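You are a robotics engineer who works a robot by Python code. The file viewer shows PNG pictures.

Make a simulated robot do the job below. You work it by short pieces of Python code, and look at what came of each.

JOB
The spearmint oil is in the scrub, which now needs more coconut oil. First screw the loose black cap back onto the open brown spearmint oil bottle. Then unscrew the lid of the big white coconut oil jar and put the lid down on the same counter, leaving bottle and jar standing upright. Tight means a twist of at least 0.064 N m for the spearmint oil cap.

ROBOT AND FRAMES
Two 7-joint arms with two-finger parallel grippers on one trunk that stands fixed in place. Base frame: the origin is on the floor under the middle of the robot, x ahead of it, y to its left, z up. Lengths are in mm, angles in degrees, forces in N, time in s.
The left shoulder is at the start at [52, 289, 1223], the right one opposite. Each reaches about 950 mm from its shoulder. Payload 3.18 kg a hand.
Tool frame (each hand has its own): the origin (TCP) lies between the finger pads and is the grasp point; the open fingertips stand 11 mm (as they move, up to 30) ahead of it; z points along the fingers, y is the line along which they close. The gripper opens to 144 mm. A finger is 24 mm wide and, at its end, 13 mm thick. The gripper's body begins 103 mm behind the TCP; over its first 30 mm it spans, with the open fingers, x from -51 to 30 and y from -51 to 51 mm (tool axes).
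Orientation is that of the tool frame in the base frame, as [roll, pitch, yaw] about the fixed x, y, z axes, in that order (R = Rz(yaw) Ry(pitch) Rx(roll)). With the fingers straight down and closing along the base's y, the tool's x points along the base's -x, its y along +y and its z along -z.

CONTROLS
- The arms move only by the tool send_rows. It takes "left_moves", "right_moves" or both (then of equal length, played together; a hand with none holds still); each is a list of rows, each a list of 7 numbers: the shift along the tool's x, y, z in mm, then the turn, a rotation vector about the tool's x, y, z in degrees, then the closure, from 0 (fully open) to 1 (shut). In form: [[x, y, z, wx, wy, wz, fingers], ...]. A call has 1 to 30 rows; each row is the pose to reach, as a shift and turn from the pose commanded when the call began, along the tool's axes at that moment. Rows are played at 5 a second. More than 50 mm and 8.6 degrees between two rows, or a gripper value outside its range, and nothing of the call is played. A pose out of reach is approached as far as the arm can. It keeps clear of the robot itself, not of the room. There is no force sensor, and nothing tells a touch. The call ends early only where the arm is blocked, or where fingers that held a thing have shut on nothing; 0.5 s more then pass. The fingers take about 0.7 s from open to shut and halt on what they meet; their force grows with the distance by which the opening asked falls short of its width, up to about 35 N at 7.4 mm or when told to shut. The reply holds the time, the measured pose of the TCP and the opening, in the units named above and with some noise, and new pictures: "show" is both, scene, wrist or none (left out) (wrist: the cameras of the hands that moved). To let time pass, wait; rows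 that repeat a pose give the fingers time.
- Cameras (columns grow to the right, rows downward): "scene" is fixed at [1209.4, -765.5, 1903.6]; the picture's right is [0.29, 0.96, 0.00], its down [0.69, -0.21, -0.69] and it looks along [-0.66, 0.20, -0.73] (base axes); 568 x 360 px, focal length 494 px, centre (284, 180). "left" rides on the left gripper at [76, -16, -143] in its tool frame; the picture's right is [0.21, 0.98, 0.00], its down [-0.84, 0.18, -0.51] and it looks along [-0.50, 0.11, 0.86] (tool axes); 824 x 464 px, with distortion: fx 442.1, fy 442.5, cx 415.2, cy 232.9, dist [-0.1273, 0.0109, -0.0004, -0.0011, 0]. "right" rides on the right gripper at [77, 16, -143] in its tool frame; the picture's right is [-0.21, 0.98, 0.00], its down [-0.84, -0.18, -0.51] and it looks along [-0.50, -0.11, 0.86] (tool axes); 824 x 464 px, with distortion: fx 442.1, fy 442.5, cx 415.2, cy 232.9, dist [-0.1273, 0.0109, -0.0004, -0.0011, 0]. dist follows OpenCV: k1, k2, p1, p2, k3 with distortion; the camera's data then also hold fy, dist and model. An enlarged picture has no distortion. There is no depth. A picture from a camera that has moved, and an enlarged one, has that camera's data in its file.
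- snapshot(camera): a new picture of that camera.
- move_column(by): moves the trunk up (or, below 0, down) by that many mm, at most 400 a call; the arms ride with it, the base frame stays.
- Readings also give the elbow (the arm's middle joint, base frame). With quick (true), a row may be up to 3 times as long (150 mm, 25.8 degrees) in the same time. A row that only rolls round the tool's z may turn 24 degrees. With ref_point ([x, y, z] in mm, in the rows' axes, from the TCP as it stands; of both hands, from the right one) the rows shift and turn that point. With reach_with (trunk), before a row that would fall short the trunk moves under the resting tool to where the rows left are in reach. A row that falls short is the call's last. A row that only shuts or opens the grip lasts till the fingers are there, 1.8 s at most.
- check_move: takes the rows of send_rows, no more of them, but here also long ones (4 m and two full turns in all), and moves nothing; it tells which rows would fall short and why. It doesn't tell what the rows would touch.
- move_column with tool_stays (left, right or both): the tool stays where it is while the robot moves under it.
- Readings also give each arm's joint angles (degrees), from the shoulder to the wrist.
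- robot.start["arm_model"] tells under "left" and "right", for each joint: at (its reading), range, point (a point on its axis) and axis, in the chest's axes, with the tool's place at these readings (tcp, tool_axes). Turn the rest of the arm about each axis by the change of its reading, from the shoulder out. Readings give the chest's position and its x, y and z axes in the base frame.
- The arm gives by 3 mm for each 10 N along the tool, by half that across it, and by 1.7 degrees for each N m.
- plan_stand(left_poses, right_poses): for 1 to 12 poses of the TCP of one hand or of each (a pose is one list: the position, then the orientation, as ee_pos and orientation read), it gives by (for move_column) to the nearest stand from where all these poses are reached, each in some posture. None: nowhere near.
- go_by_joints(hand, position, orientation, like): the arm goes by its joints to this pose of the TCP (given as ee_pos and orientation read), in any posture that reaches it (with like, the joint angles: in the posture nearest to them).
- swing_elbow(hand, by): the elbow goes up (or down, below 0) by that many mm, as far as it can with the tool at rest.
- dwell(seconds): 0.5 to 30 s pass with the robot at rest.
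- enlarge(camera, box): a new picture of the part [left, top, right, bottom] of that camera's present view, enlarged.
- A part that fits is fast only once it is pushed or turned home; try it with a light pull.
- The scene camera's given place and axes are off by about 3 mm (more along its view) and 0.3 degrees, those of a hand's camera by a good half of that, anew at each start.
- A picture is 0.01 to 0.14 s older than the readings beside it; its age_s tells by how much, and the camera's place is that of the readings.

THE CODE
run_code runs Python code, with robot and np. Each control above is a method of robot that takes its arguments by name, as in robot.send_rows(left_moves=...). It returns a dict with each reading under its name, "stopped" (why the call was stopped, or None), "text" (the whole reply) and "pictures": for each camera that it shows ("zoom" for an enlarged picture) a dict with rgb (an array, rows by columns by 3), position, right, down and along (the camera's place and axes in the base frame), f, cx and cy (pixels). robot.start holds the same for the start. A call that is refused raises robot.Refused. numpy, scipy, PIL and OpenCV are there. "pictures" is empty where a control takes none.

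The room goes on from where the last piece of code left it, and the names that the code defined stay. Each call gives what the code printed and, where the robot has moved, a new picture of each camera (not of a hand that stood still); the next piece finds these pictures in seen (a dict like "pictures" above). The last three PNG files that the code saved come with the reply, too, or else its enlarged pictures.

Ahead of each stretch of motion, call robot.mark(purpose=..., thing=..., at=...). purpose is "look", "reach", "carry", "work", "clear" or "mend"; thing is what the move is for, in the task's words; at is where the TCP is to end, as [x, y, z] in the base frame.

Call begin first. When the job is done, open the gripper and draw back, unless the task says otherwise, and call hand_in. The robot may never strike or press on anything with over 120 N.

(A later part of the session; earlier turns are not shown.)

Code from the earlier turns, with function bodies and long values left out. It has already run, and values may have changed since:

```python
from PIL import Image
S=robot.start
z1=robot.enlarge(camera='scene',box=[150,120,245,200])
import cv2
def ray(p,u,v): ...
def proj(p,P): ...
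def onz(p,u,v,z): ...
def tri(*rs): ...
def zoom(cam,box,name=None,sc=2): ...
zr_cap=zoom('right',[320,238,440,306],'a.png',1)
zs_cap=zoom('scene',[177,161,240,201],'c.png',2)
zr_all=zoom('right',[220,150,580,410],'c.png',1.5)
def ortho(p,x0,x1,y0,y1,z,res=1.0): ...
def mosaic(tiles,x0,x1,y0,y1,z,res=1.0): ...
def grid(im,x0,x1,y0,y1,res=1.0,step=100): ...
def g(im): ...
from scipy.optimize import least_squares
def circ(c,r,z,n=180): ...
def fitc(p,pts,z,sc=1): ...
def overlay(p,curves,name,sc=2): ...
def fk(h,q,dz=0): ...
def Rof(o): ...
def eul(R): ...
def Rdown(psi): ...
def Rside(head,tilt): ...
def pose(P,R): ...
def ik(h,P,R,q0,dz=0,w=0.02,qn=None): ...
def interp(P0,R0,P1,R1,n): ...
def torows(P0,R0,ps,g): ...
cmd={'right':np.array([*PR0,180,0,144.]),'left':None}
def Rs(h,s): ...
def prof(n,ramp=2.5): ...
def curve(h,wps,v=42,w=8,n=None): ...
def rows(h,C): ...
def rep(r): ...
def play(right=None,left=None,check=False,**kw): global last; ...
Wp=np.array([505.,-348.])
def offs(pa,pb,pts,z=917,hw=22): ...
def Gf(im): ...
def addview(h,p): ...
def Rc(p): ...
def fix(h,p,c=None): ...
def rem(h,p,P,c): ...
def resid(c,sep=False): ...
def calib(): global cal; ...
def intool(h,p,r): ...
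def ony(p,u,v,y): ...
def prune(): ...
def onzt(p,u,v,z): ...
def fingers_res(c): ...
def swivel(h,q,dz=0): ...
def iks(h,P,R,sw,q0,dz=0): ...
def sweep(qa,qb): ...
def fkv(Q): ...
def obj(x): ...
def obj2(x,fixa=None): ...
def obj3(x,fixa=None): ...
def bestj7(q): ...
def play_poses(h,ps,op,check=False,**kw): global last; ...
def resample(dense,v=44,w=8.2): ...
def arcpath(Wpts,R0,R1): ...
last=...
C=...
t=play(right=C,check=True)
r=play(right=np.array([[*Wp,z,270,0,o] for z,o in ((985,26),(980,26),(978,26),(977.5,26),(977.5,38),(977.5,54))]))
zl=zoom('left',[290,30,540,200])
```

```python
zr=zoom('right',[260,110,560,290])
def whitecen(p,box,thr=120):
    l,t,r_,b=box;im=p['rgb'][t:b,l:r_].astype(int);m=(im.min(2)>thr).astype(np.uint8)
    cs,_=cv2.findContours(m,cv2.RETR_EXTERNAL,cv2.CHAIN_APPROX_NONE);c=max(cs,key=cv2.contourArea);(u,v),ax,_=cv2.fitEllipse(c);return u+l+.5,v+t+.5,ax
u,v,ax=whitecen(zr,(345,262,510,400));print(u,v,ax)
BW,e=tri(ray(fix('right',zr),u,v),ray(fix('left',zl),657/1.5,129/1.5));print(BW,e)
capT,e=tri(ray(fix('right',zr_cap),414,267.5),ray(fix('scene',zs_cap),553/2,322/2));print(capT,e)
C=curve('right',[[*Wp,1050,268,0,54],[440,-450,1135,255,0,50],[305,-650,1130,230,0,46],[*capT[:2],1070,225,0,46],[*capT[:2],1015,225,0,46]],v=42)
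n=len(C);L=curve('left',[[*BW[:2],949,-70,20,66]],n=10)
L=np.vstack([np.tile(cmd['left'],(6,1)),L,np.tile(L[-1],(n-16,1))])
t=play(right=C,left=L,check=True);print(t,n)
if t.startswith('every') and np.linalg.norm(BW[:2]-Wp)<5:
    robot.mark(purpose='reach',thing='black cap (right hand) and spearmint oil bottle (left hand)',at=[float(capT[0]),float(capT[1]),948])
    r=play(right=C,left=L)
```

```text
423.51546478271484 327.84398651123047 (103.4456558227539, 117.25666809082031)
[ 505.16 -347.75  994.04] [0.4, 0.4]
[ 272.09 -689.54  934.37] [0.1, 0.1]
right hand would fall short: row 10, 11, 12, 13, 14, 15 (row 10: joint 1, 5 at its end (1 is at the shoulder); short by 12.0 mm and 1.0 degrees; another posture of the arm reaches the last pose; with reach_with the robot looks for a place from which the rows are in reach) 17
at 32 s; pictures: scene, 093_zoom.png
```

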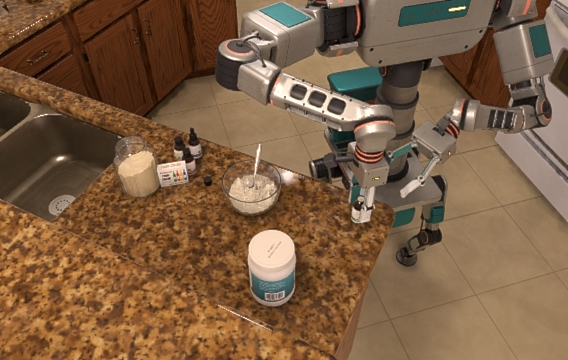

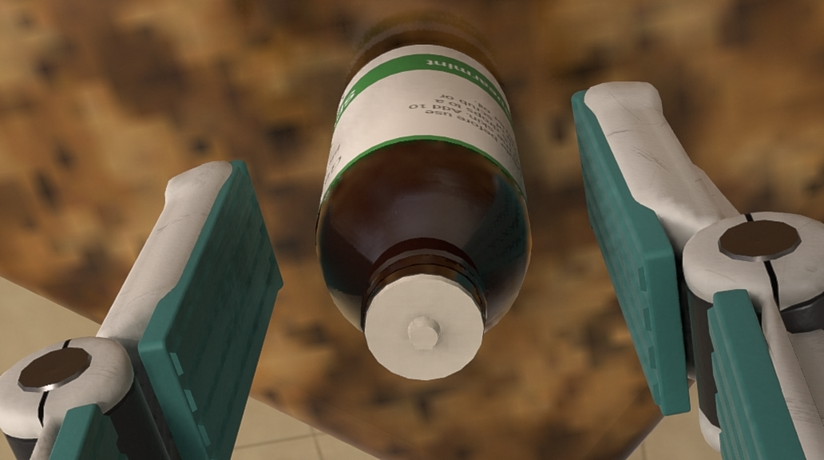

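```python
print('spoon tip',tri(ray(fix('right',zr_all),945/1.5,408/1.5),ray(fix('scene',z1['pictures']['zoom']),563,107)))
C=curve('right',[[*Wp,1040,268,0,54],[465,-480,1062,255,0,50],[385,-650,1058,235,0,46],[290,-688,1040,226,0,46],[*capT[:2],1005,225,0,46]],v=42)
n=len(C);L=curve('left',[[*BW[:2],949,-70,20,66]],n=10)
L=np.vstack([np.tile(cmd['left'],(n-10,1)),L])
print(C[:,:4].round(0))
t=play(right=C,left=L,check=True);print(t,n)
t2=play(right=np.vstack([C,[[*capT[:2],947,225,0,46],[285,-688,1040,240,0,46],[385,-650,1060,300,0,46],[465,-480,1060,370,0,46],[*Wp,1040,425,0,46],[*Wp,1005,425,0,46]]]),check=True);print(t2)
if t.startswith('every') and t2.startswith('every'):
    robot.mark(purpose='reach',thing='black cap (right hand) and spearmint oil bottle (left hand)',at=[float(capT[0]),float(capT[1]),948])
    r=play(right=C,left=L)
```

```text
spoon tip (array([ 272.49, -540.34, 1024.19]), [1.3, 1.3])
[[ 505. -348.  985.  270.]
 [ 505. -348. 1009.  269.]
 [ 503. -354. 1046.  267.]
 [ 493. -391. 1055.  263.]
 [ 482. -429. 1060.  260.]
 [ 470. -467. 1062.  256.]
 [ 457. -504. 1062.  252.]
 [ 444. -542. 1062.  249.]
 [ 430. -579. 1061.  244.]
 [ 413. -614. 1060.  240.]
 [ 389. -646. 1058.  236.]
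 [ 356. -667. 1055.  232.]
 [ 319. -681. 1049.  228.]
 [ 284. -689. 1034.  226.]
 [ 274. -689. 1013.  225.]
 [ 272. -690. 1005.  225.]]
every row is in reach 16
every row is in reach
t 36.7 stopped None chest [32.4, 0.3, 1223.8]
left [505.1, -348.5, 949.4] [-179.9, -69.8, -70.0] open 65.2 q [56.7, -9.0, -81.6, 76.5, -159.0, 31.2, 18.9] elbow [347.4, 200.5, 1027.9]
right [273.0, -689.4, 1007.0] [-180.0, 0.1, -134.8] open 48.1 q [116.1, 113.0, -100.2, 108.8, 134.5, -133.9, 0.4] elbow [-48.5, -634.9, 1169.8]
at 37 s; pictures: scene, right, left
```

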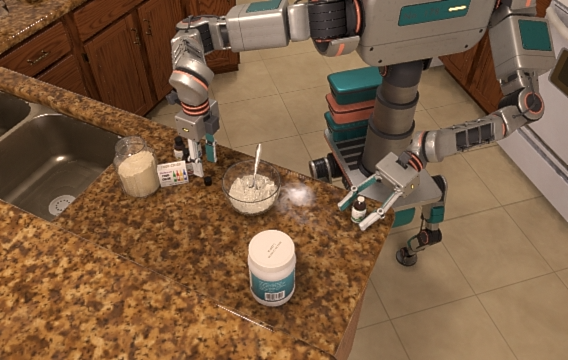

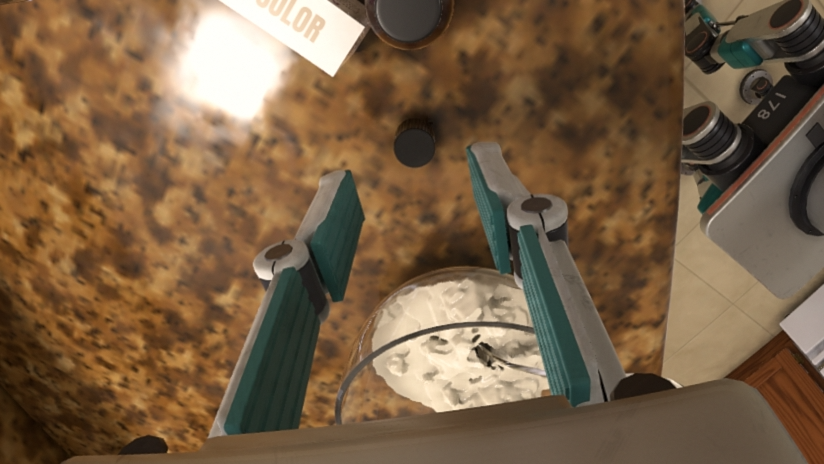

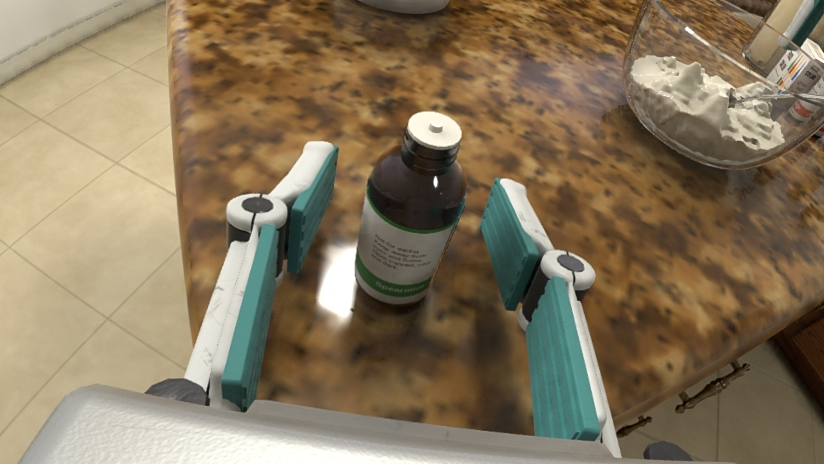

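```python
r5=last;addview('right',seen['right']);addview('left',seen['left']);prune();calib()
zc=zoom('right',[340,100,490,185]);zl2=zoom('left',[230,95,620,315])
capT,e=tri(ray(fix('right',zr_cap),414,267.5),ray(fix('scene',zs_cap),553/2,322/2));print(capT,e)
overlay(fix('right',zc),[circ(capT,10.6,capT[2]),circ(capT,10.6,915)],'a.png',1.5)
overlay(fix('left',zl2),[circ(r5['left_ee_pos'],8.2,994),circ(r5['left_ee_pos'],16.6,917)],'b.png',1.5)
overlay(fix('scene',zs_cap),[circ(capT,10.6,capT[2]),circ(capT,10.6,915)],'c.png',2)
print(swivel('right',np.array(r5['right_joint angles'])))
```

```text
right 64 matches
left 62 matches
144 144
65 65
81 81
98 98
44 44
35 35
19 19
17 17
27 23
64 56
62 40
[ 0.97  1.85 -2.03 -0.06  0.27 -0.05] [-0.52  1.9  -0.77  0.12  0.01 -0.03] [ 1.39 -0.69 -2.29 -0.04 -0.02  0.01] z 915.1325070724009
sd [0.88 1.04 0.82 0.04 0.04 0.03 0.34 0.54 0.58 0.02 0.03 0.04 0.53 0.36
 0.74 0.03 0.04 0.03 0.68]
[-0.27 -0.23] [0.26 0.21]
[0.04 0.33] [0.07 0.18]
[ 1.14 -1.73] [0.2  0.44]
[-0.75 -0.34] [0.13 0.13]
[-0.41  0.46] [0.12 0.22]
[-0.04 -0.09] [0.09 0.34]
[-0.79 -0.17] [0.15 0.07]
[-0.37 -0.3 ] [0.45 0.19]
[ 0.74 -0.11] [0.08 0.11]
[0.68 1.09] [0.1  0.15]
[0.38 0.74] [0.21 0.1 ]
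[ 271.83 -689.77  934.01] [0.3, 0.3]
105.9963141332204
at 37 s; pictures: a.png, b.png, c.png
```

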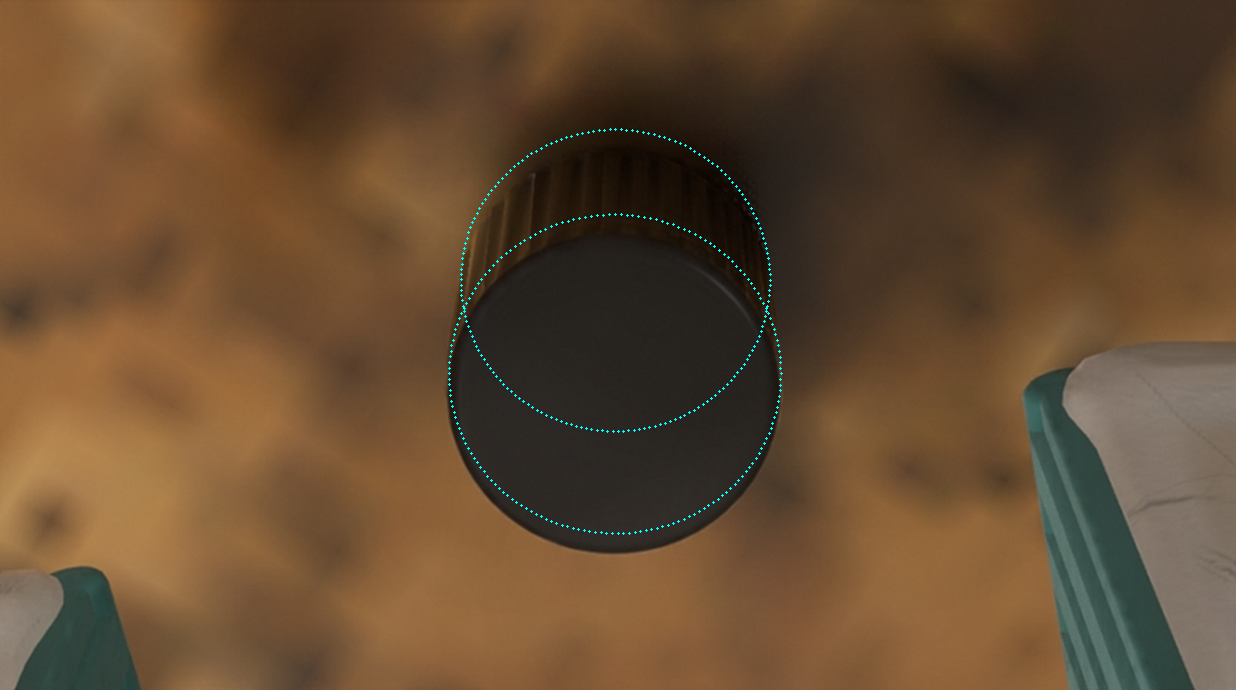

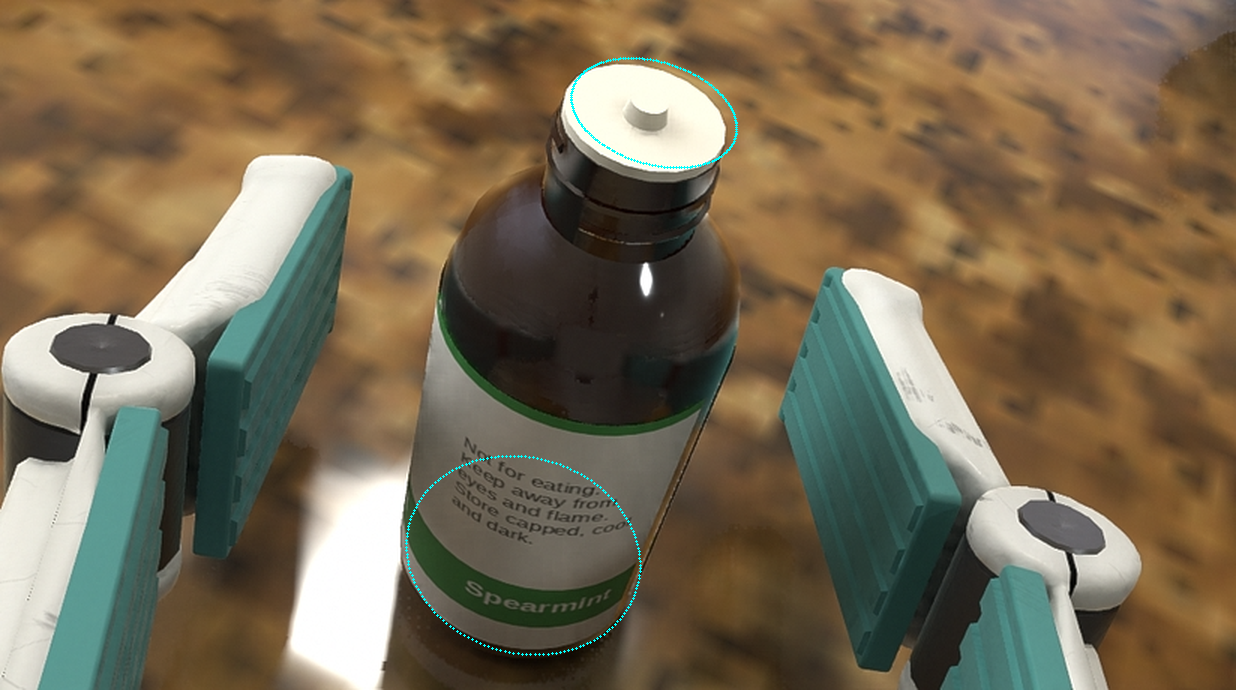

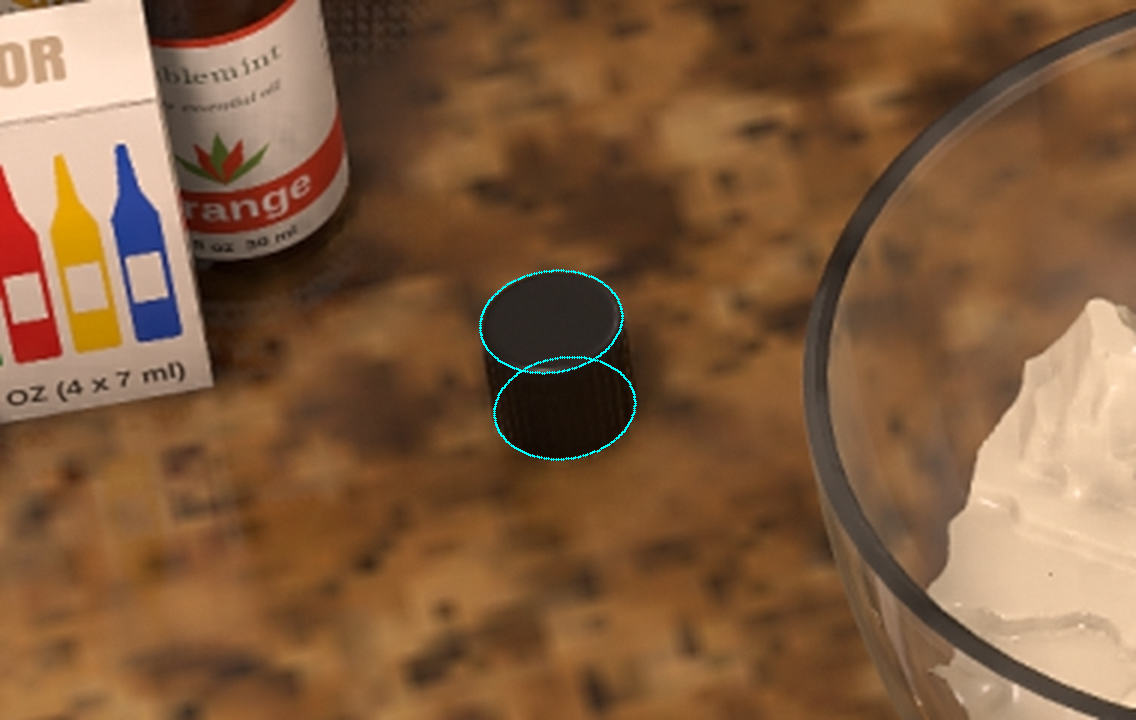

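```python
cp=onz(fix('right',zc),613/1.5,391/1.5,934);print(cp)
C=curve('right',[[*cp[:2],948.5,225,0,38]],v=16);n=len(C)
L=np.tile(cmd['left'],(n,1));L[:,0]+=.4;L[:,5]=np.interp(np.arange(n),[0,1,n-3,n-2,n-1],[54,44,35,30,20])
r=play(right=C,left=L)
z=zoom('right',[320,110,500,212]);overlay(fix('right',z),[circ(r['right_ee_pos'],10.6,934)],'a.png',1.5)
zoom('scene',[177,155,240,195],'b.png',2)
```

```text
[ 272.64 -689.42  934.  ]
t 38.3 stopped None chest [31.4, 0.1, 1223.3]
left [505.0, -349.6, 949.9] [180.0, -69.8, -69.9] open 31.8 q [56.8, -9.0, -81.8, 76.2, -158.4, 30.8, 18.7] elbow [349.4, 205.4, 1030.9]
right [273.6, -689.2, 949.0] [179.9, 0.1, -134.8] open 40.3 q [121.8, 115.7, -112.1, 108.9, 123.4, -124.7, -6.6] elbow [-54.3, -630.5, 1145.8]
at 38 s; pictures: scene, right, left, a.png, b.png
```

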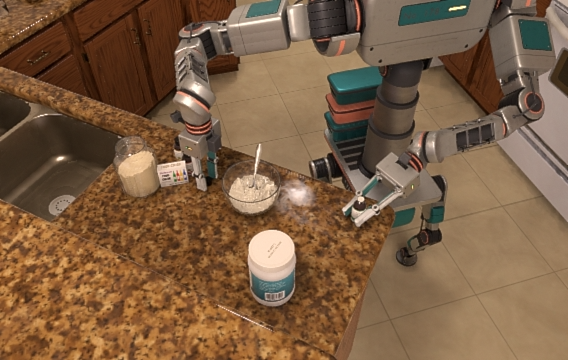

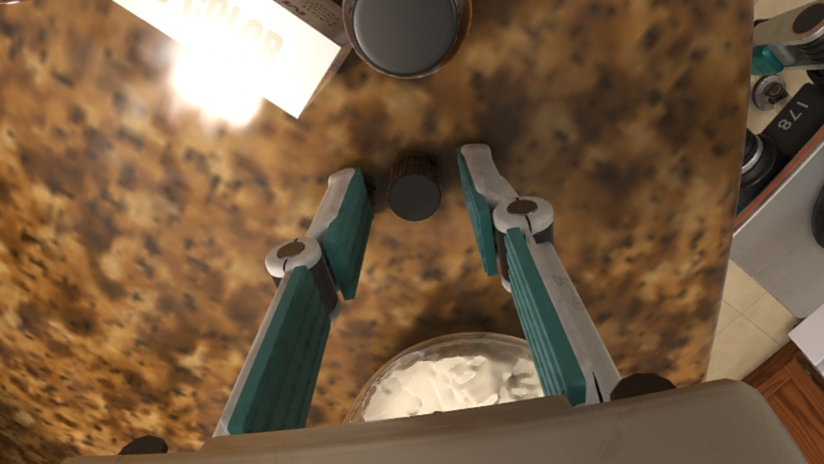

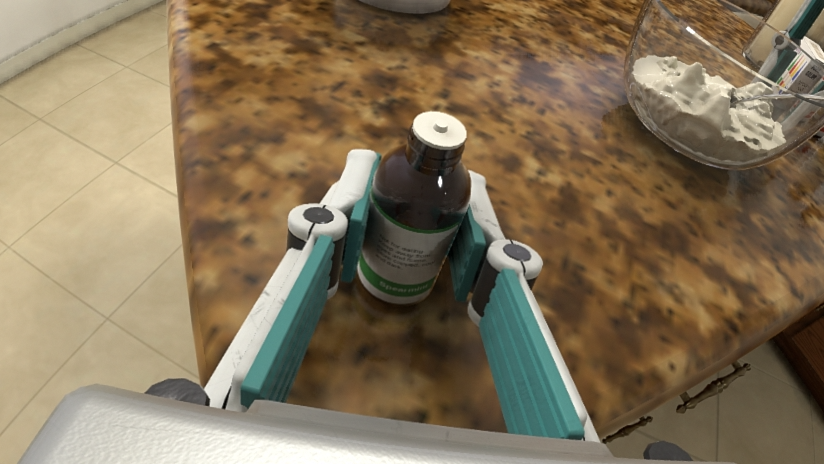

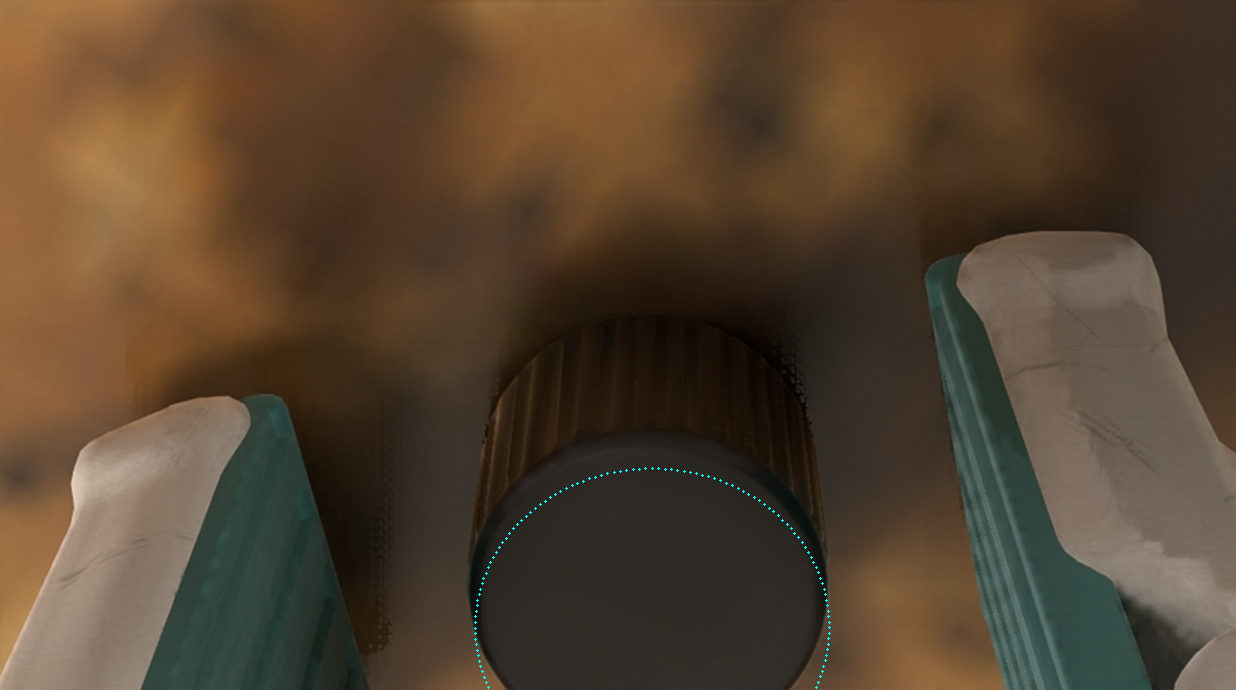

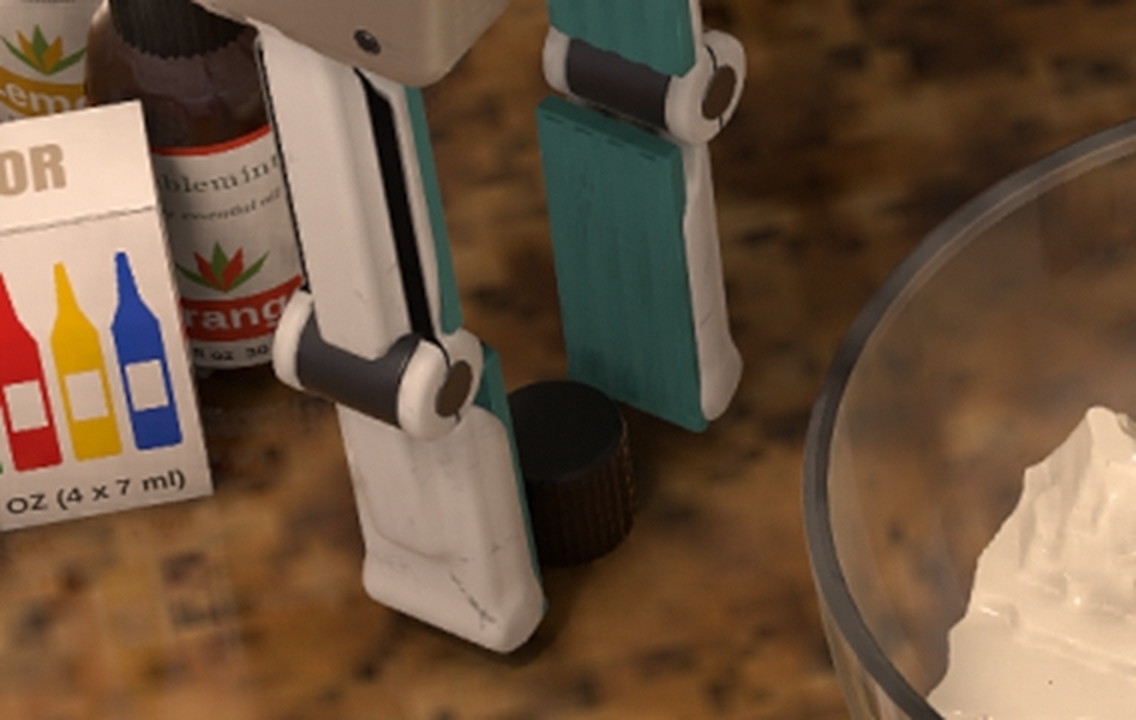

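```python
TC={h:intool(h,S['pictures'][h],S) for h in('left','right')}
def toolpose(h,p):
    R=Rc(p)@np.linalg.inv(Rc(TC[h]));return p['position']-R@TC[h]['position'],R
def tcam(h,p):
    q=dict(p)
    for k in('position','right','down','along'):q[k]=TC[h][k]
    return fix(h,q)
print(toolpose('right',z)[0],cmd['right'])
c=cmd['right']
r=play(right=np.array([[*c[:5],o] for o in (29,23,16)]))
zc2=zoom('right',[320,135,500,237]);overlay(tcam('right',zc2),[circ((0,0),10.6,15),circ((0,0),10.6,34)],'a.png',1.5)
print(toolpose('right',zc2)[0])
zl3=zoom('left',[330,60,550,184]);print(toolpose('left',zl3)[0]);overlay(fix('left',zl3),[circ(BW,8.2,994)],'b.png',1.5)
```

```text
[ 273.5  -688.81  947.23] [ 272.64 -689.42  948.5   225.      0.     38.  ]
t 40.0 stopped None chest [31.3, 0.1, 1223.3]
left [504.9, -349.5, 949.9] [180.0, -69.8, -69.9] open 31.8 q [56.8, -9.0, -81.8, 76.2, -158.5, 30.9, 18.7] elbow [349.4, 205.4, 1030.9]
right [273.4, -689.1, 948.9] [-179.9, 0.0, -134.8] open 21.5 q [121.8, 115.8, -112.1, 108.9, 123.3, -124.7, -6.6] elbow [-54.3, -630.5, 1145.8]
[ 273.35 -688.71  947.16]
[ 504.72 -351.25  948.17]
at 40 s; pictures: scene, right, a.png, b.png
```

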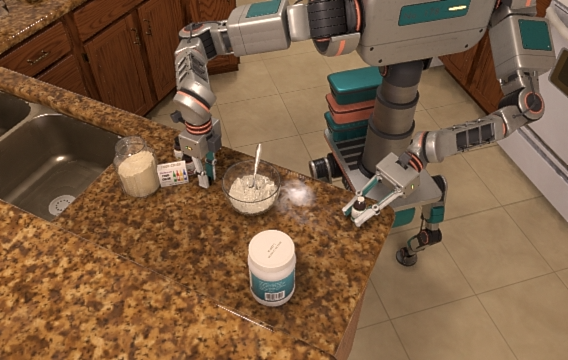

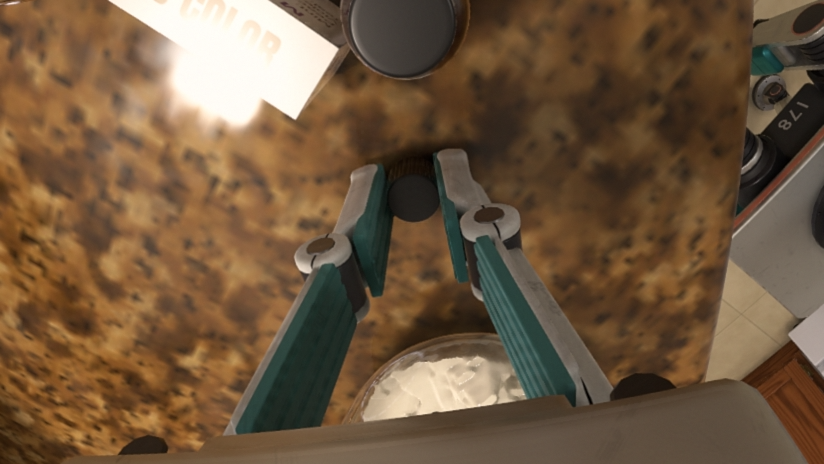

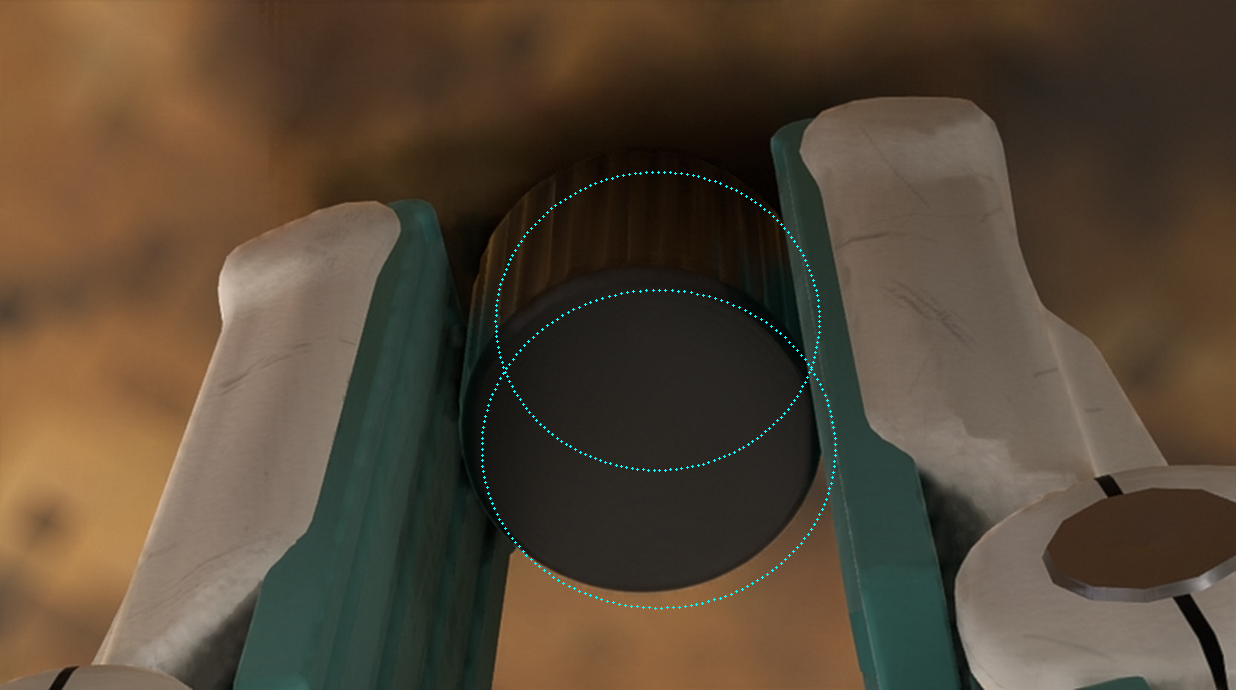

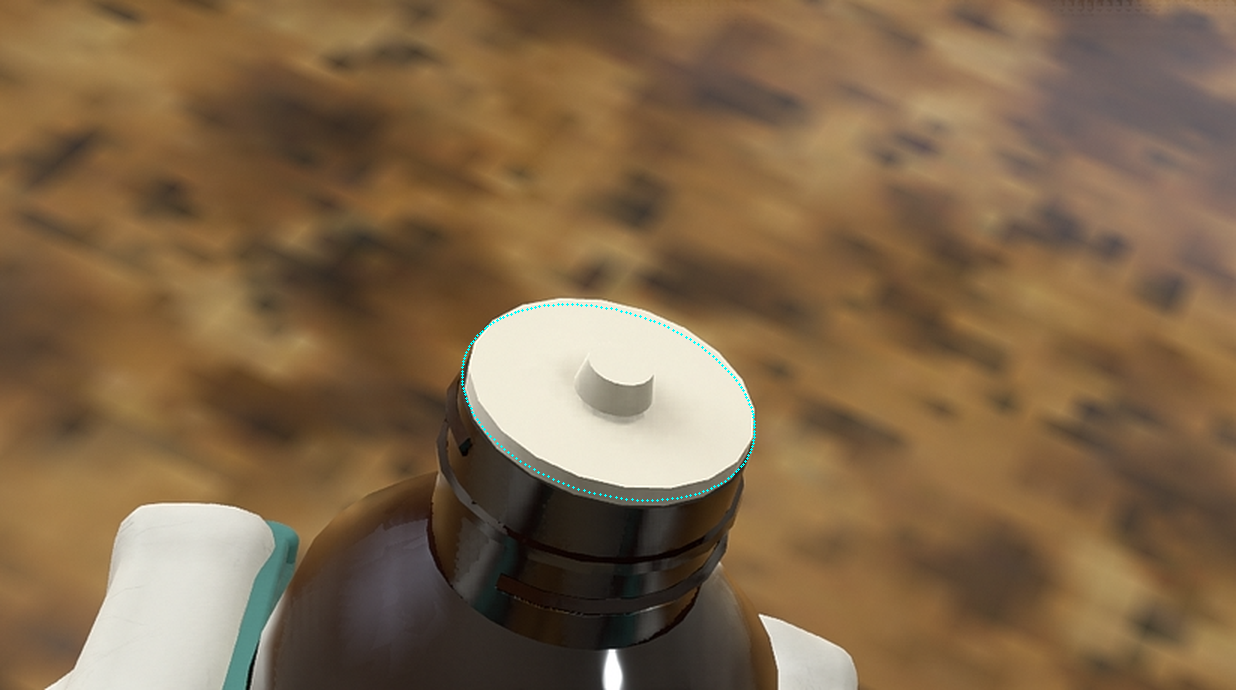

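```python
C=curve('right',[[274,-689,1000,227,0,16],[292,-686,1055,240,0,16],[385,-645,1072,295,0,16],[465,-480,1072,365,0,16],[504,-356,1064,416,0,16],[*BW[:2],1040,425,0,16]],v=35,w=8.4)
t=play(right=C,check=True) if len(C)<=30 else 'long';print(t,len(C))
if t.startswith('every'):
    robot.mark(purpose='carry',thing='black cap',at=[float(BW[0]),float(BW[1]),1018])
    r=play(right=C);print(r['text'])
    zl4=zoom('left',[300,20,590,184],'a.png',1.5);zr4=zoom('right',[300,100,520,224],'b.png',1.5);zs4=zoom('scene',[328,175,391,215],'c.png',2)
```

```text
every row is in reach 28
t 46.2 stopped None chest [31.4, 0.2, 1222.8]
left [504.9, -349.4, 949.9] [180.0, -69.8, -69.9] open 31.8 q [56.9, -9.0, -81.7, 76.3, -158.5, 30.9, 18.7] elbow [349.6, 202.6, 1028.0]
right [505.2, -347.9, 1040.8] [-179.9, 0.0, 65.2] open 21.5 q [94.5, 58.5, -84.1, 108.1, 136.7, -121.4, -153.3] elbow [271.0, -584.0, 1239.9]
t: 46.2
left_ee_pos: [504.9, -349.4, 949.9]
left_orientation: [180.0, -69.8, -69.9]
left_opening: 31.8
left_joint angles: [56.9, -9.0, -81.7, 76.3, -158.5, 30.9, 18.7]
left_elbow: [349.6, 202.6, 1028.0]
right_ee_pos: [505.2, -347.9, 1040.8]
right_orientation: [-179.9, 0.0, 65.2]
right_opening: 21.5
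right_joint angles: [94.5, 58.5, -84.1, 108.1, 136.7, -121.4, -153.3]
right_elbow: [271.0, -584.0, 1239.9]
right joints allow a turn about the tool's z of: [350.0, -50.0]
trunk travel left (down, up): [-302.0, 67.0]
chest position: [31.4, 0.2, 1222.8]
chest axes: [[0.9999, 0.0, -0.0104], [0.0, 1.0, -0.0001], [0.0104, 0.0001, 0.9999]]
at 46 s; pictures: scene, right, a.png, b.png, c.png
```

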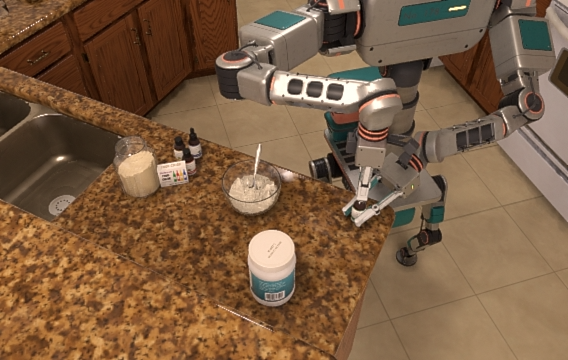

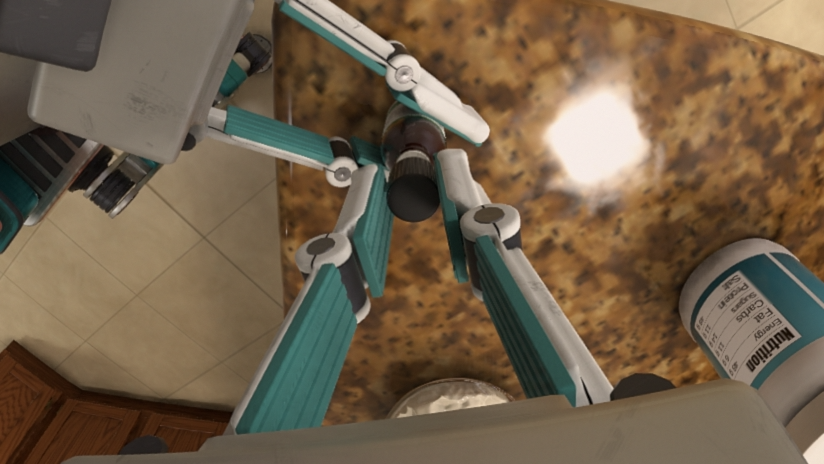

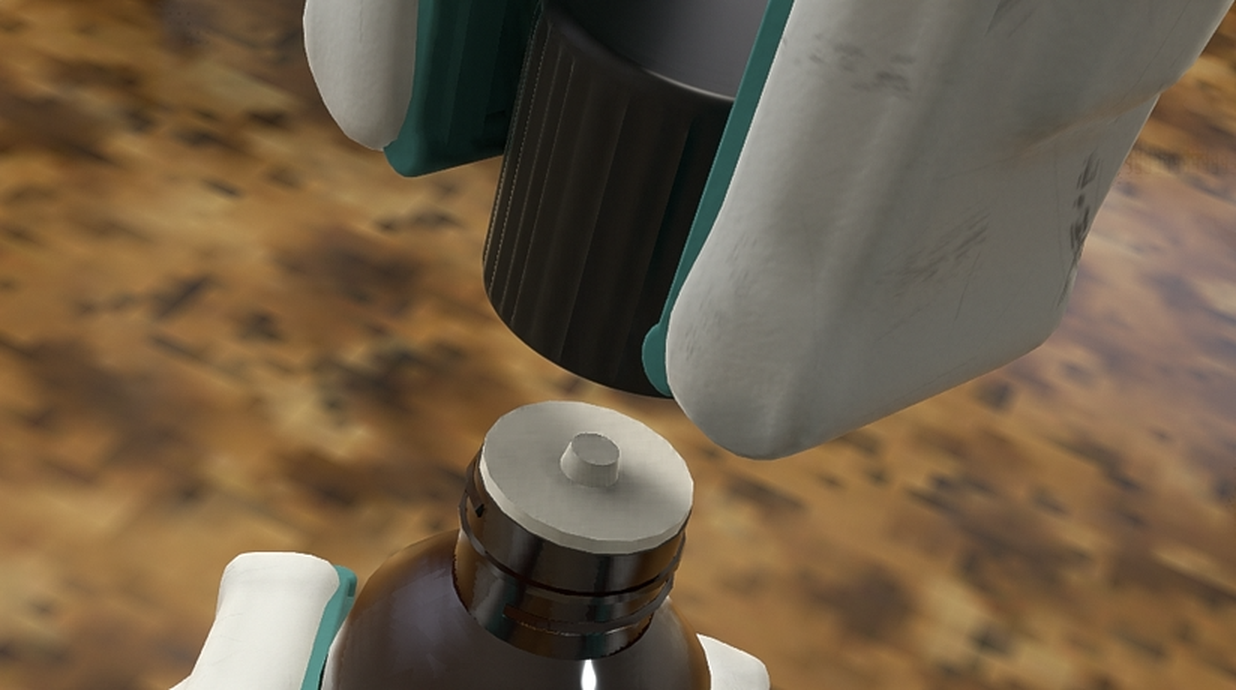

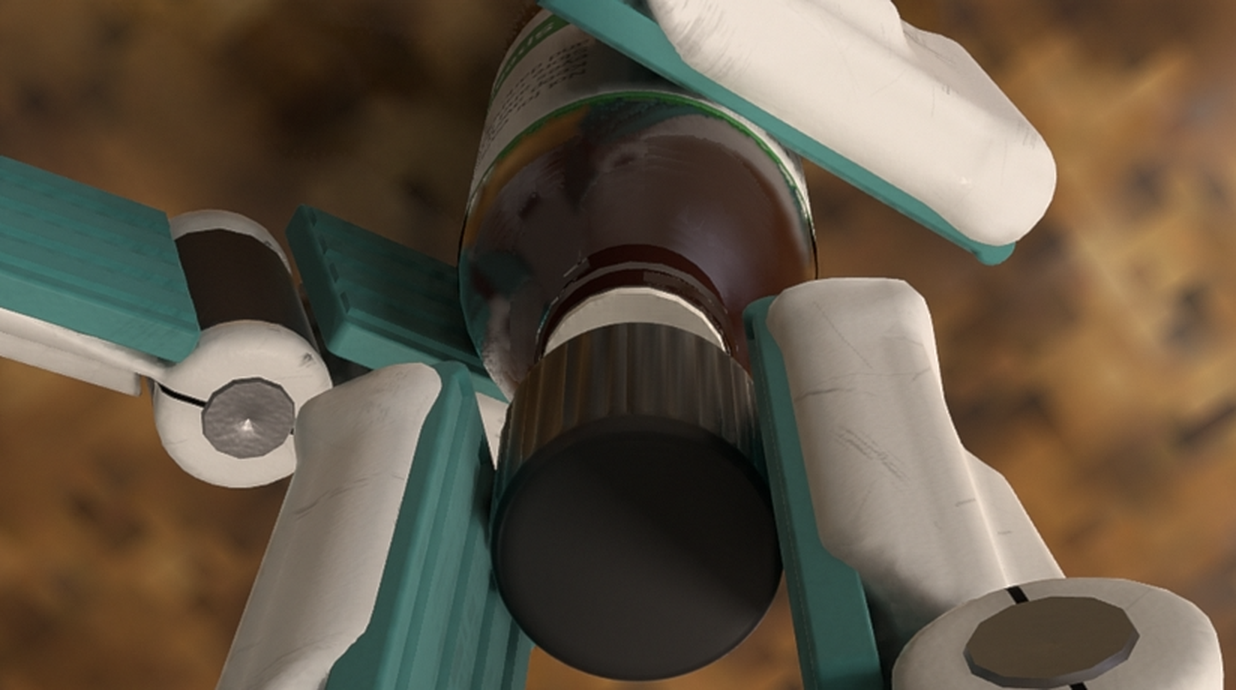

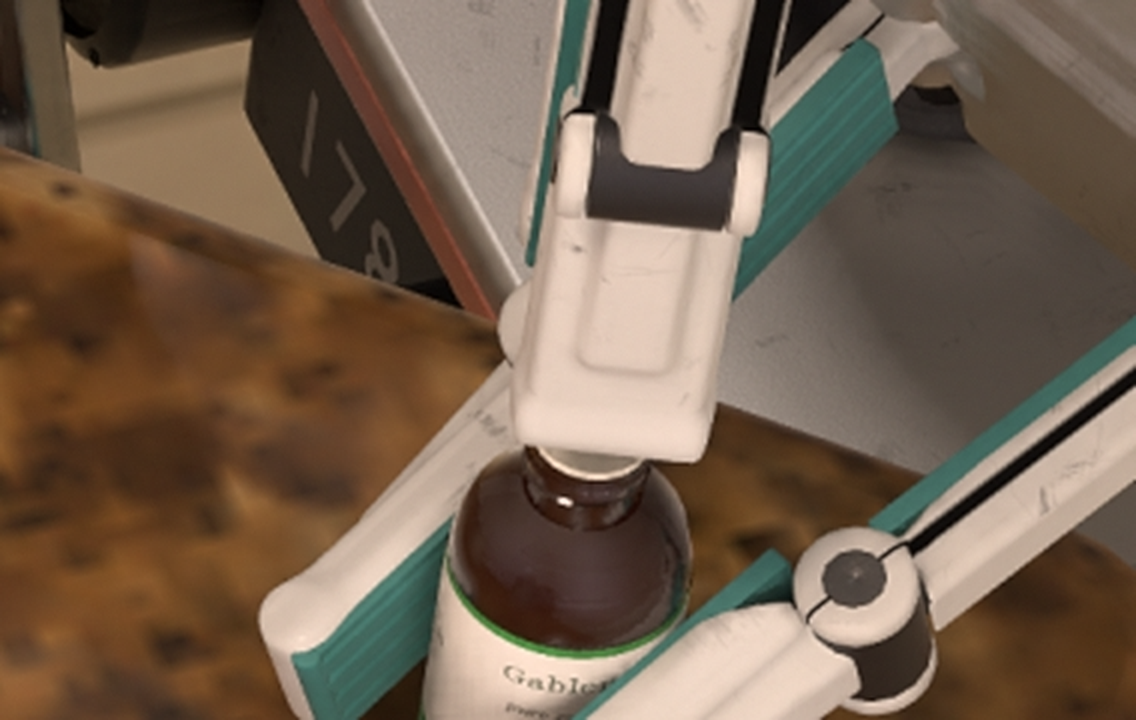

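```python
obs=[('left',zl4,'b',8.05,0,[(483,445),(500,417),(540,402),(585,402),(640,419),(680,452),(693,490),(685,516),(650,537),(600,539),(540,519),(495,482)]),
('right',zr4,'b',8.05,-0.9,[(546,345),(563,317),(600,293),(640,286),(680,297),(710,322),(724,345)]),
('left',zl4,'c',10.65,0,[(484,275),(491,305),(520,341),(560,367),(600,385),(650,397)]),
('right',zr4,'c',10.65,0,[(520,387),(545,355),(590,330),(635,323),(680,331),(725,354),(750,380)]),
('right',zr4,'c',10.5,18.3,[(493,550),(510,610),(560,660),(640,680),(710,662),(765,615),(782,560)])]
def f(x):
    out=[]
    for h,p,k,rad,dz,pts in obs:
        q=fix(h,p)
        if h=='left':q['position']=q['position']+x[6:9]
        c=x[:3] if k=='b' else x[3:6]
        out+=[(np.linalg.norm(onz(q,u/1.5,v/1.5,c[2]+dz)[:2]-c[:2])-rad-x[9 if k=='b' else 10])/.15 for u,v in pts]
    return np.r_[out,x[6:9]/1.,x[9:]/.15]
s=least_squares(f,np.r_[BW,BW+[0,0,12],0,0,0,0,0]);print(s.x,s.fun.std());dcap=s.x[:3]-s.x[3:6];print('bottle - cap',dcap)
print(toolpose('right',zr4)[0])
```

```text
[ 504.32 -346.38  995.59  504.42 -346.88 1009.1    -0.64    0.54    0.41
   -0.11   -0.03] 0.5548491350665381
bottle - cap [ -0.09   0.5  -13.51]
[ 503.69 -349.6  1039.55]
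at 46 s; pictures: none, as the robot has not moved
```

```python
print('closed bottle top',tri(ray(fix('right',zr_all),421/1.5,329/1.5),ray(fix('scene',z1['pictures']['zoom']),233,138)))
T=np.array([BW[0]-.1,BW[1]+.5])
r=play(right=np.array([[*T,z,425,0,16] for z in (1036,1030,1025,1021,1018,1016,1015)]))
def look(tag=None):
    a=zoom('left',[300,20,590,184],'a.png',1.5);b=zoom('right',[300,100,520,224])
    Image.fromarray((255*(b['rgb']/255.)**.6).astype(np.uint8)).resize((1236,690),Image.LANCZOS).save('b.png');return a,b
zl5,zr5=look()
```

```text
closed bottle top (array([ 214.37, -729.76,  997.71]), [0.3, 0.3])
t 47.8 stopped None chest [31.4, 0.1, 1222.8]
left [505.0, -349.1, 950.0] [179.8, -70.0, -69.7] open 31.8 q [56.8, -8.9, -81.7, 76.4, -158.4, 30.8, 18.7] elbow [349.6, 202.6, 1028.0]
right [503.9, -347.2, 1015.5] [180.0, 0.0, 65.1] open 21.5 q [91.0, 58.8, -83.6, 108.9, 132.6, -118.7, -154.6] elbow [268.1, -581.2, 1228.1]
at 48 s; pictures: scene, right, a.png, b.png
```

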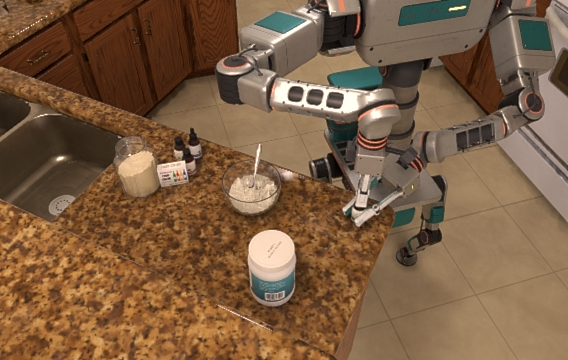

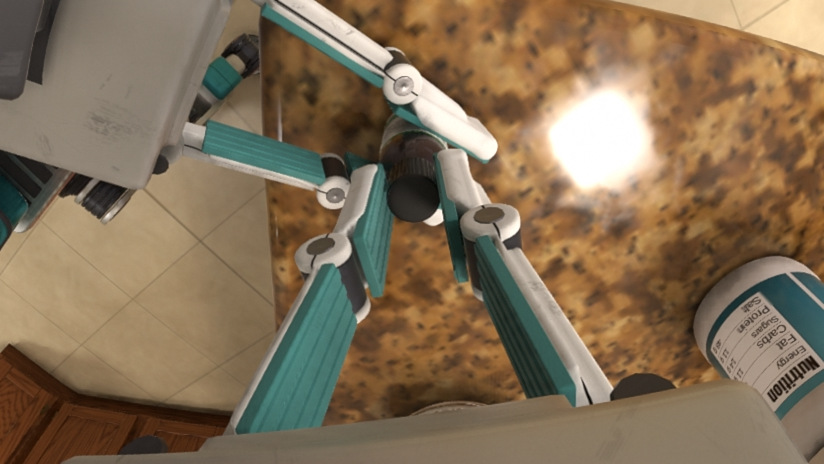

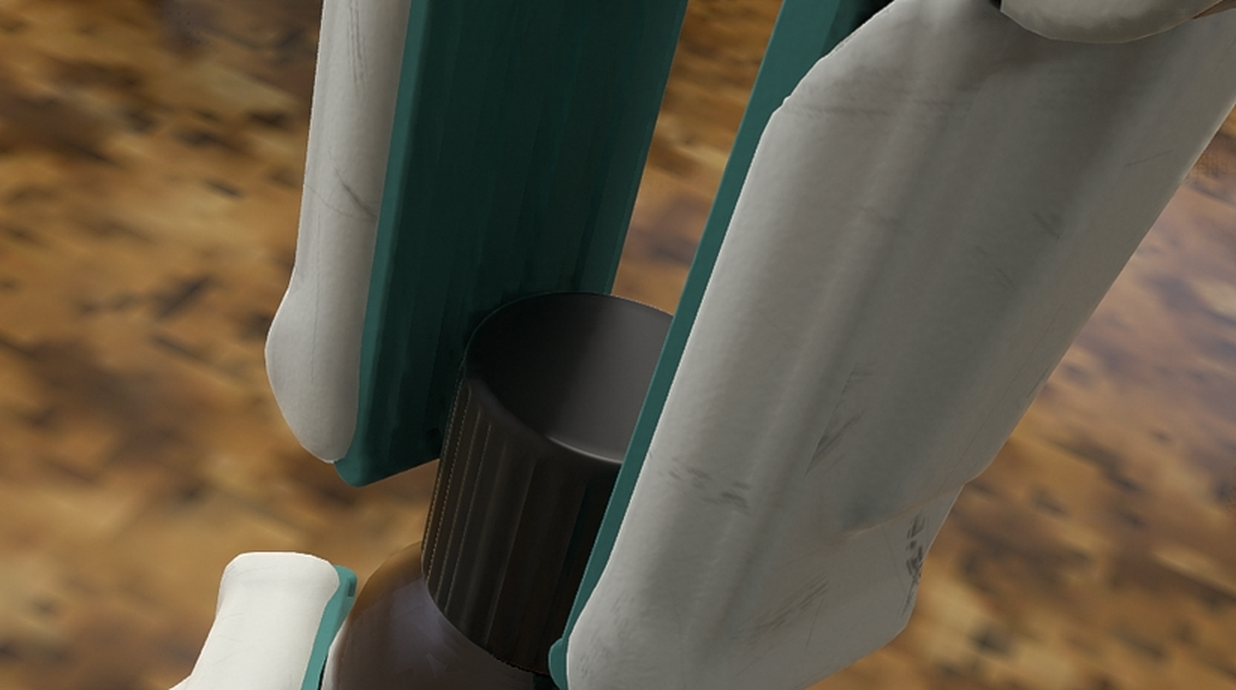

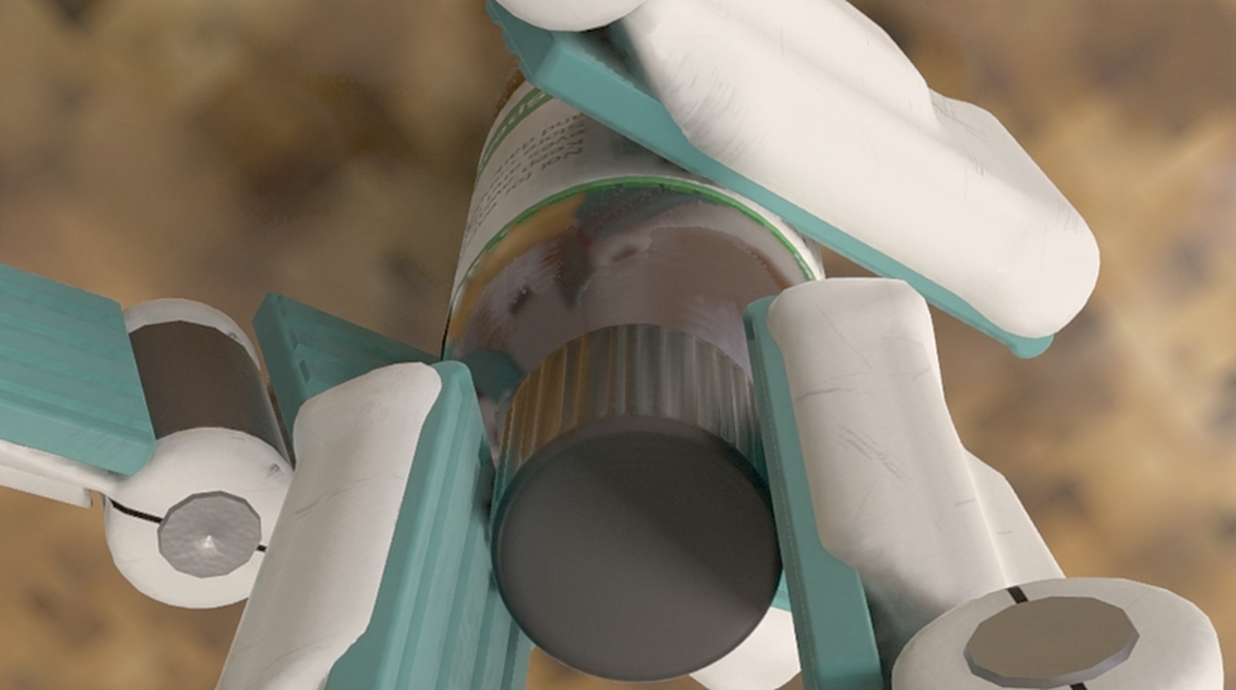

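```python
_rows=rows
def rows(h,C):
    rw=_rows(h,C)
    if h=='right':
        for a,c in zip(rw,C): a[3:6]=[0.,0.,float(cmd[h][3]-c[3])]
    return rw
def twist(dpsi,z0,z1,rate=18,op=None,xy=None):
    c=cmd['right'];n=1
    while np.diff(np.r_[0,prof(n,1.5)]).max()*abs(dpsi)>rate:n+=1
    xy=c[:2] if xy is None else np.array(xy)
    return np.array([[*xy,z0+(z1-z0)*t,c[3]+dpsi*t,0,c[5] if op is None else op] for t in prof(n,1.5)])
def look():
    a=zoom('left',[260,70,600,262],'a.png',1.5);b=zoom('right',[300,100,520,224])
    Image.fromarray((255*(b['rgb']/255.)**.6).astype(np.uint8)).resize((1236,690),Image.LANCZOS).save('b.png');return a,b
def ribs(n=4):
    return np.mean([zoom('right',[365,140,461,194])['rgb'] for _ in range(n)],0)
L0=look();rib=[ribs()]
robot.mark(purpose='work',thing='black cap on the spearmint oil bottle',at=[float(T[0]),float(T[1]),1012])
r=play(right=twist(-180,1014,1012.5));L1=look();rib.append(ribs())
Image.fromarray(np.vstack([L0[0]['rgb'],L1[0]['rgb']])).save('a.png')
```

```text
t 50.7 stopped None chest [31.4, 0.2, 1223.4]
left [505.1, -348.1, 949.5] [179.6, -70.0, -69.6] open 31.8 q [56.8, -8.9, -81.7, 76.4, -158.3, 30.8, 18.7] elbow [349.3, 201.5, 1029.2]
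right [503.7, -347.7, 1013.4] [-179.9, 0.0, -115.2] open 21.5 q [115.5, 56.6, -115.1, 109.0, 131.6, -98.7, 14.0] elbow [261.4, -573.7, 1303.8]
at 51 s; pictures: scene, right, b.png, a.png
```

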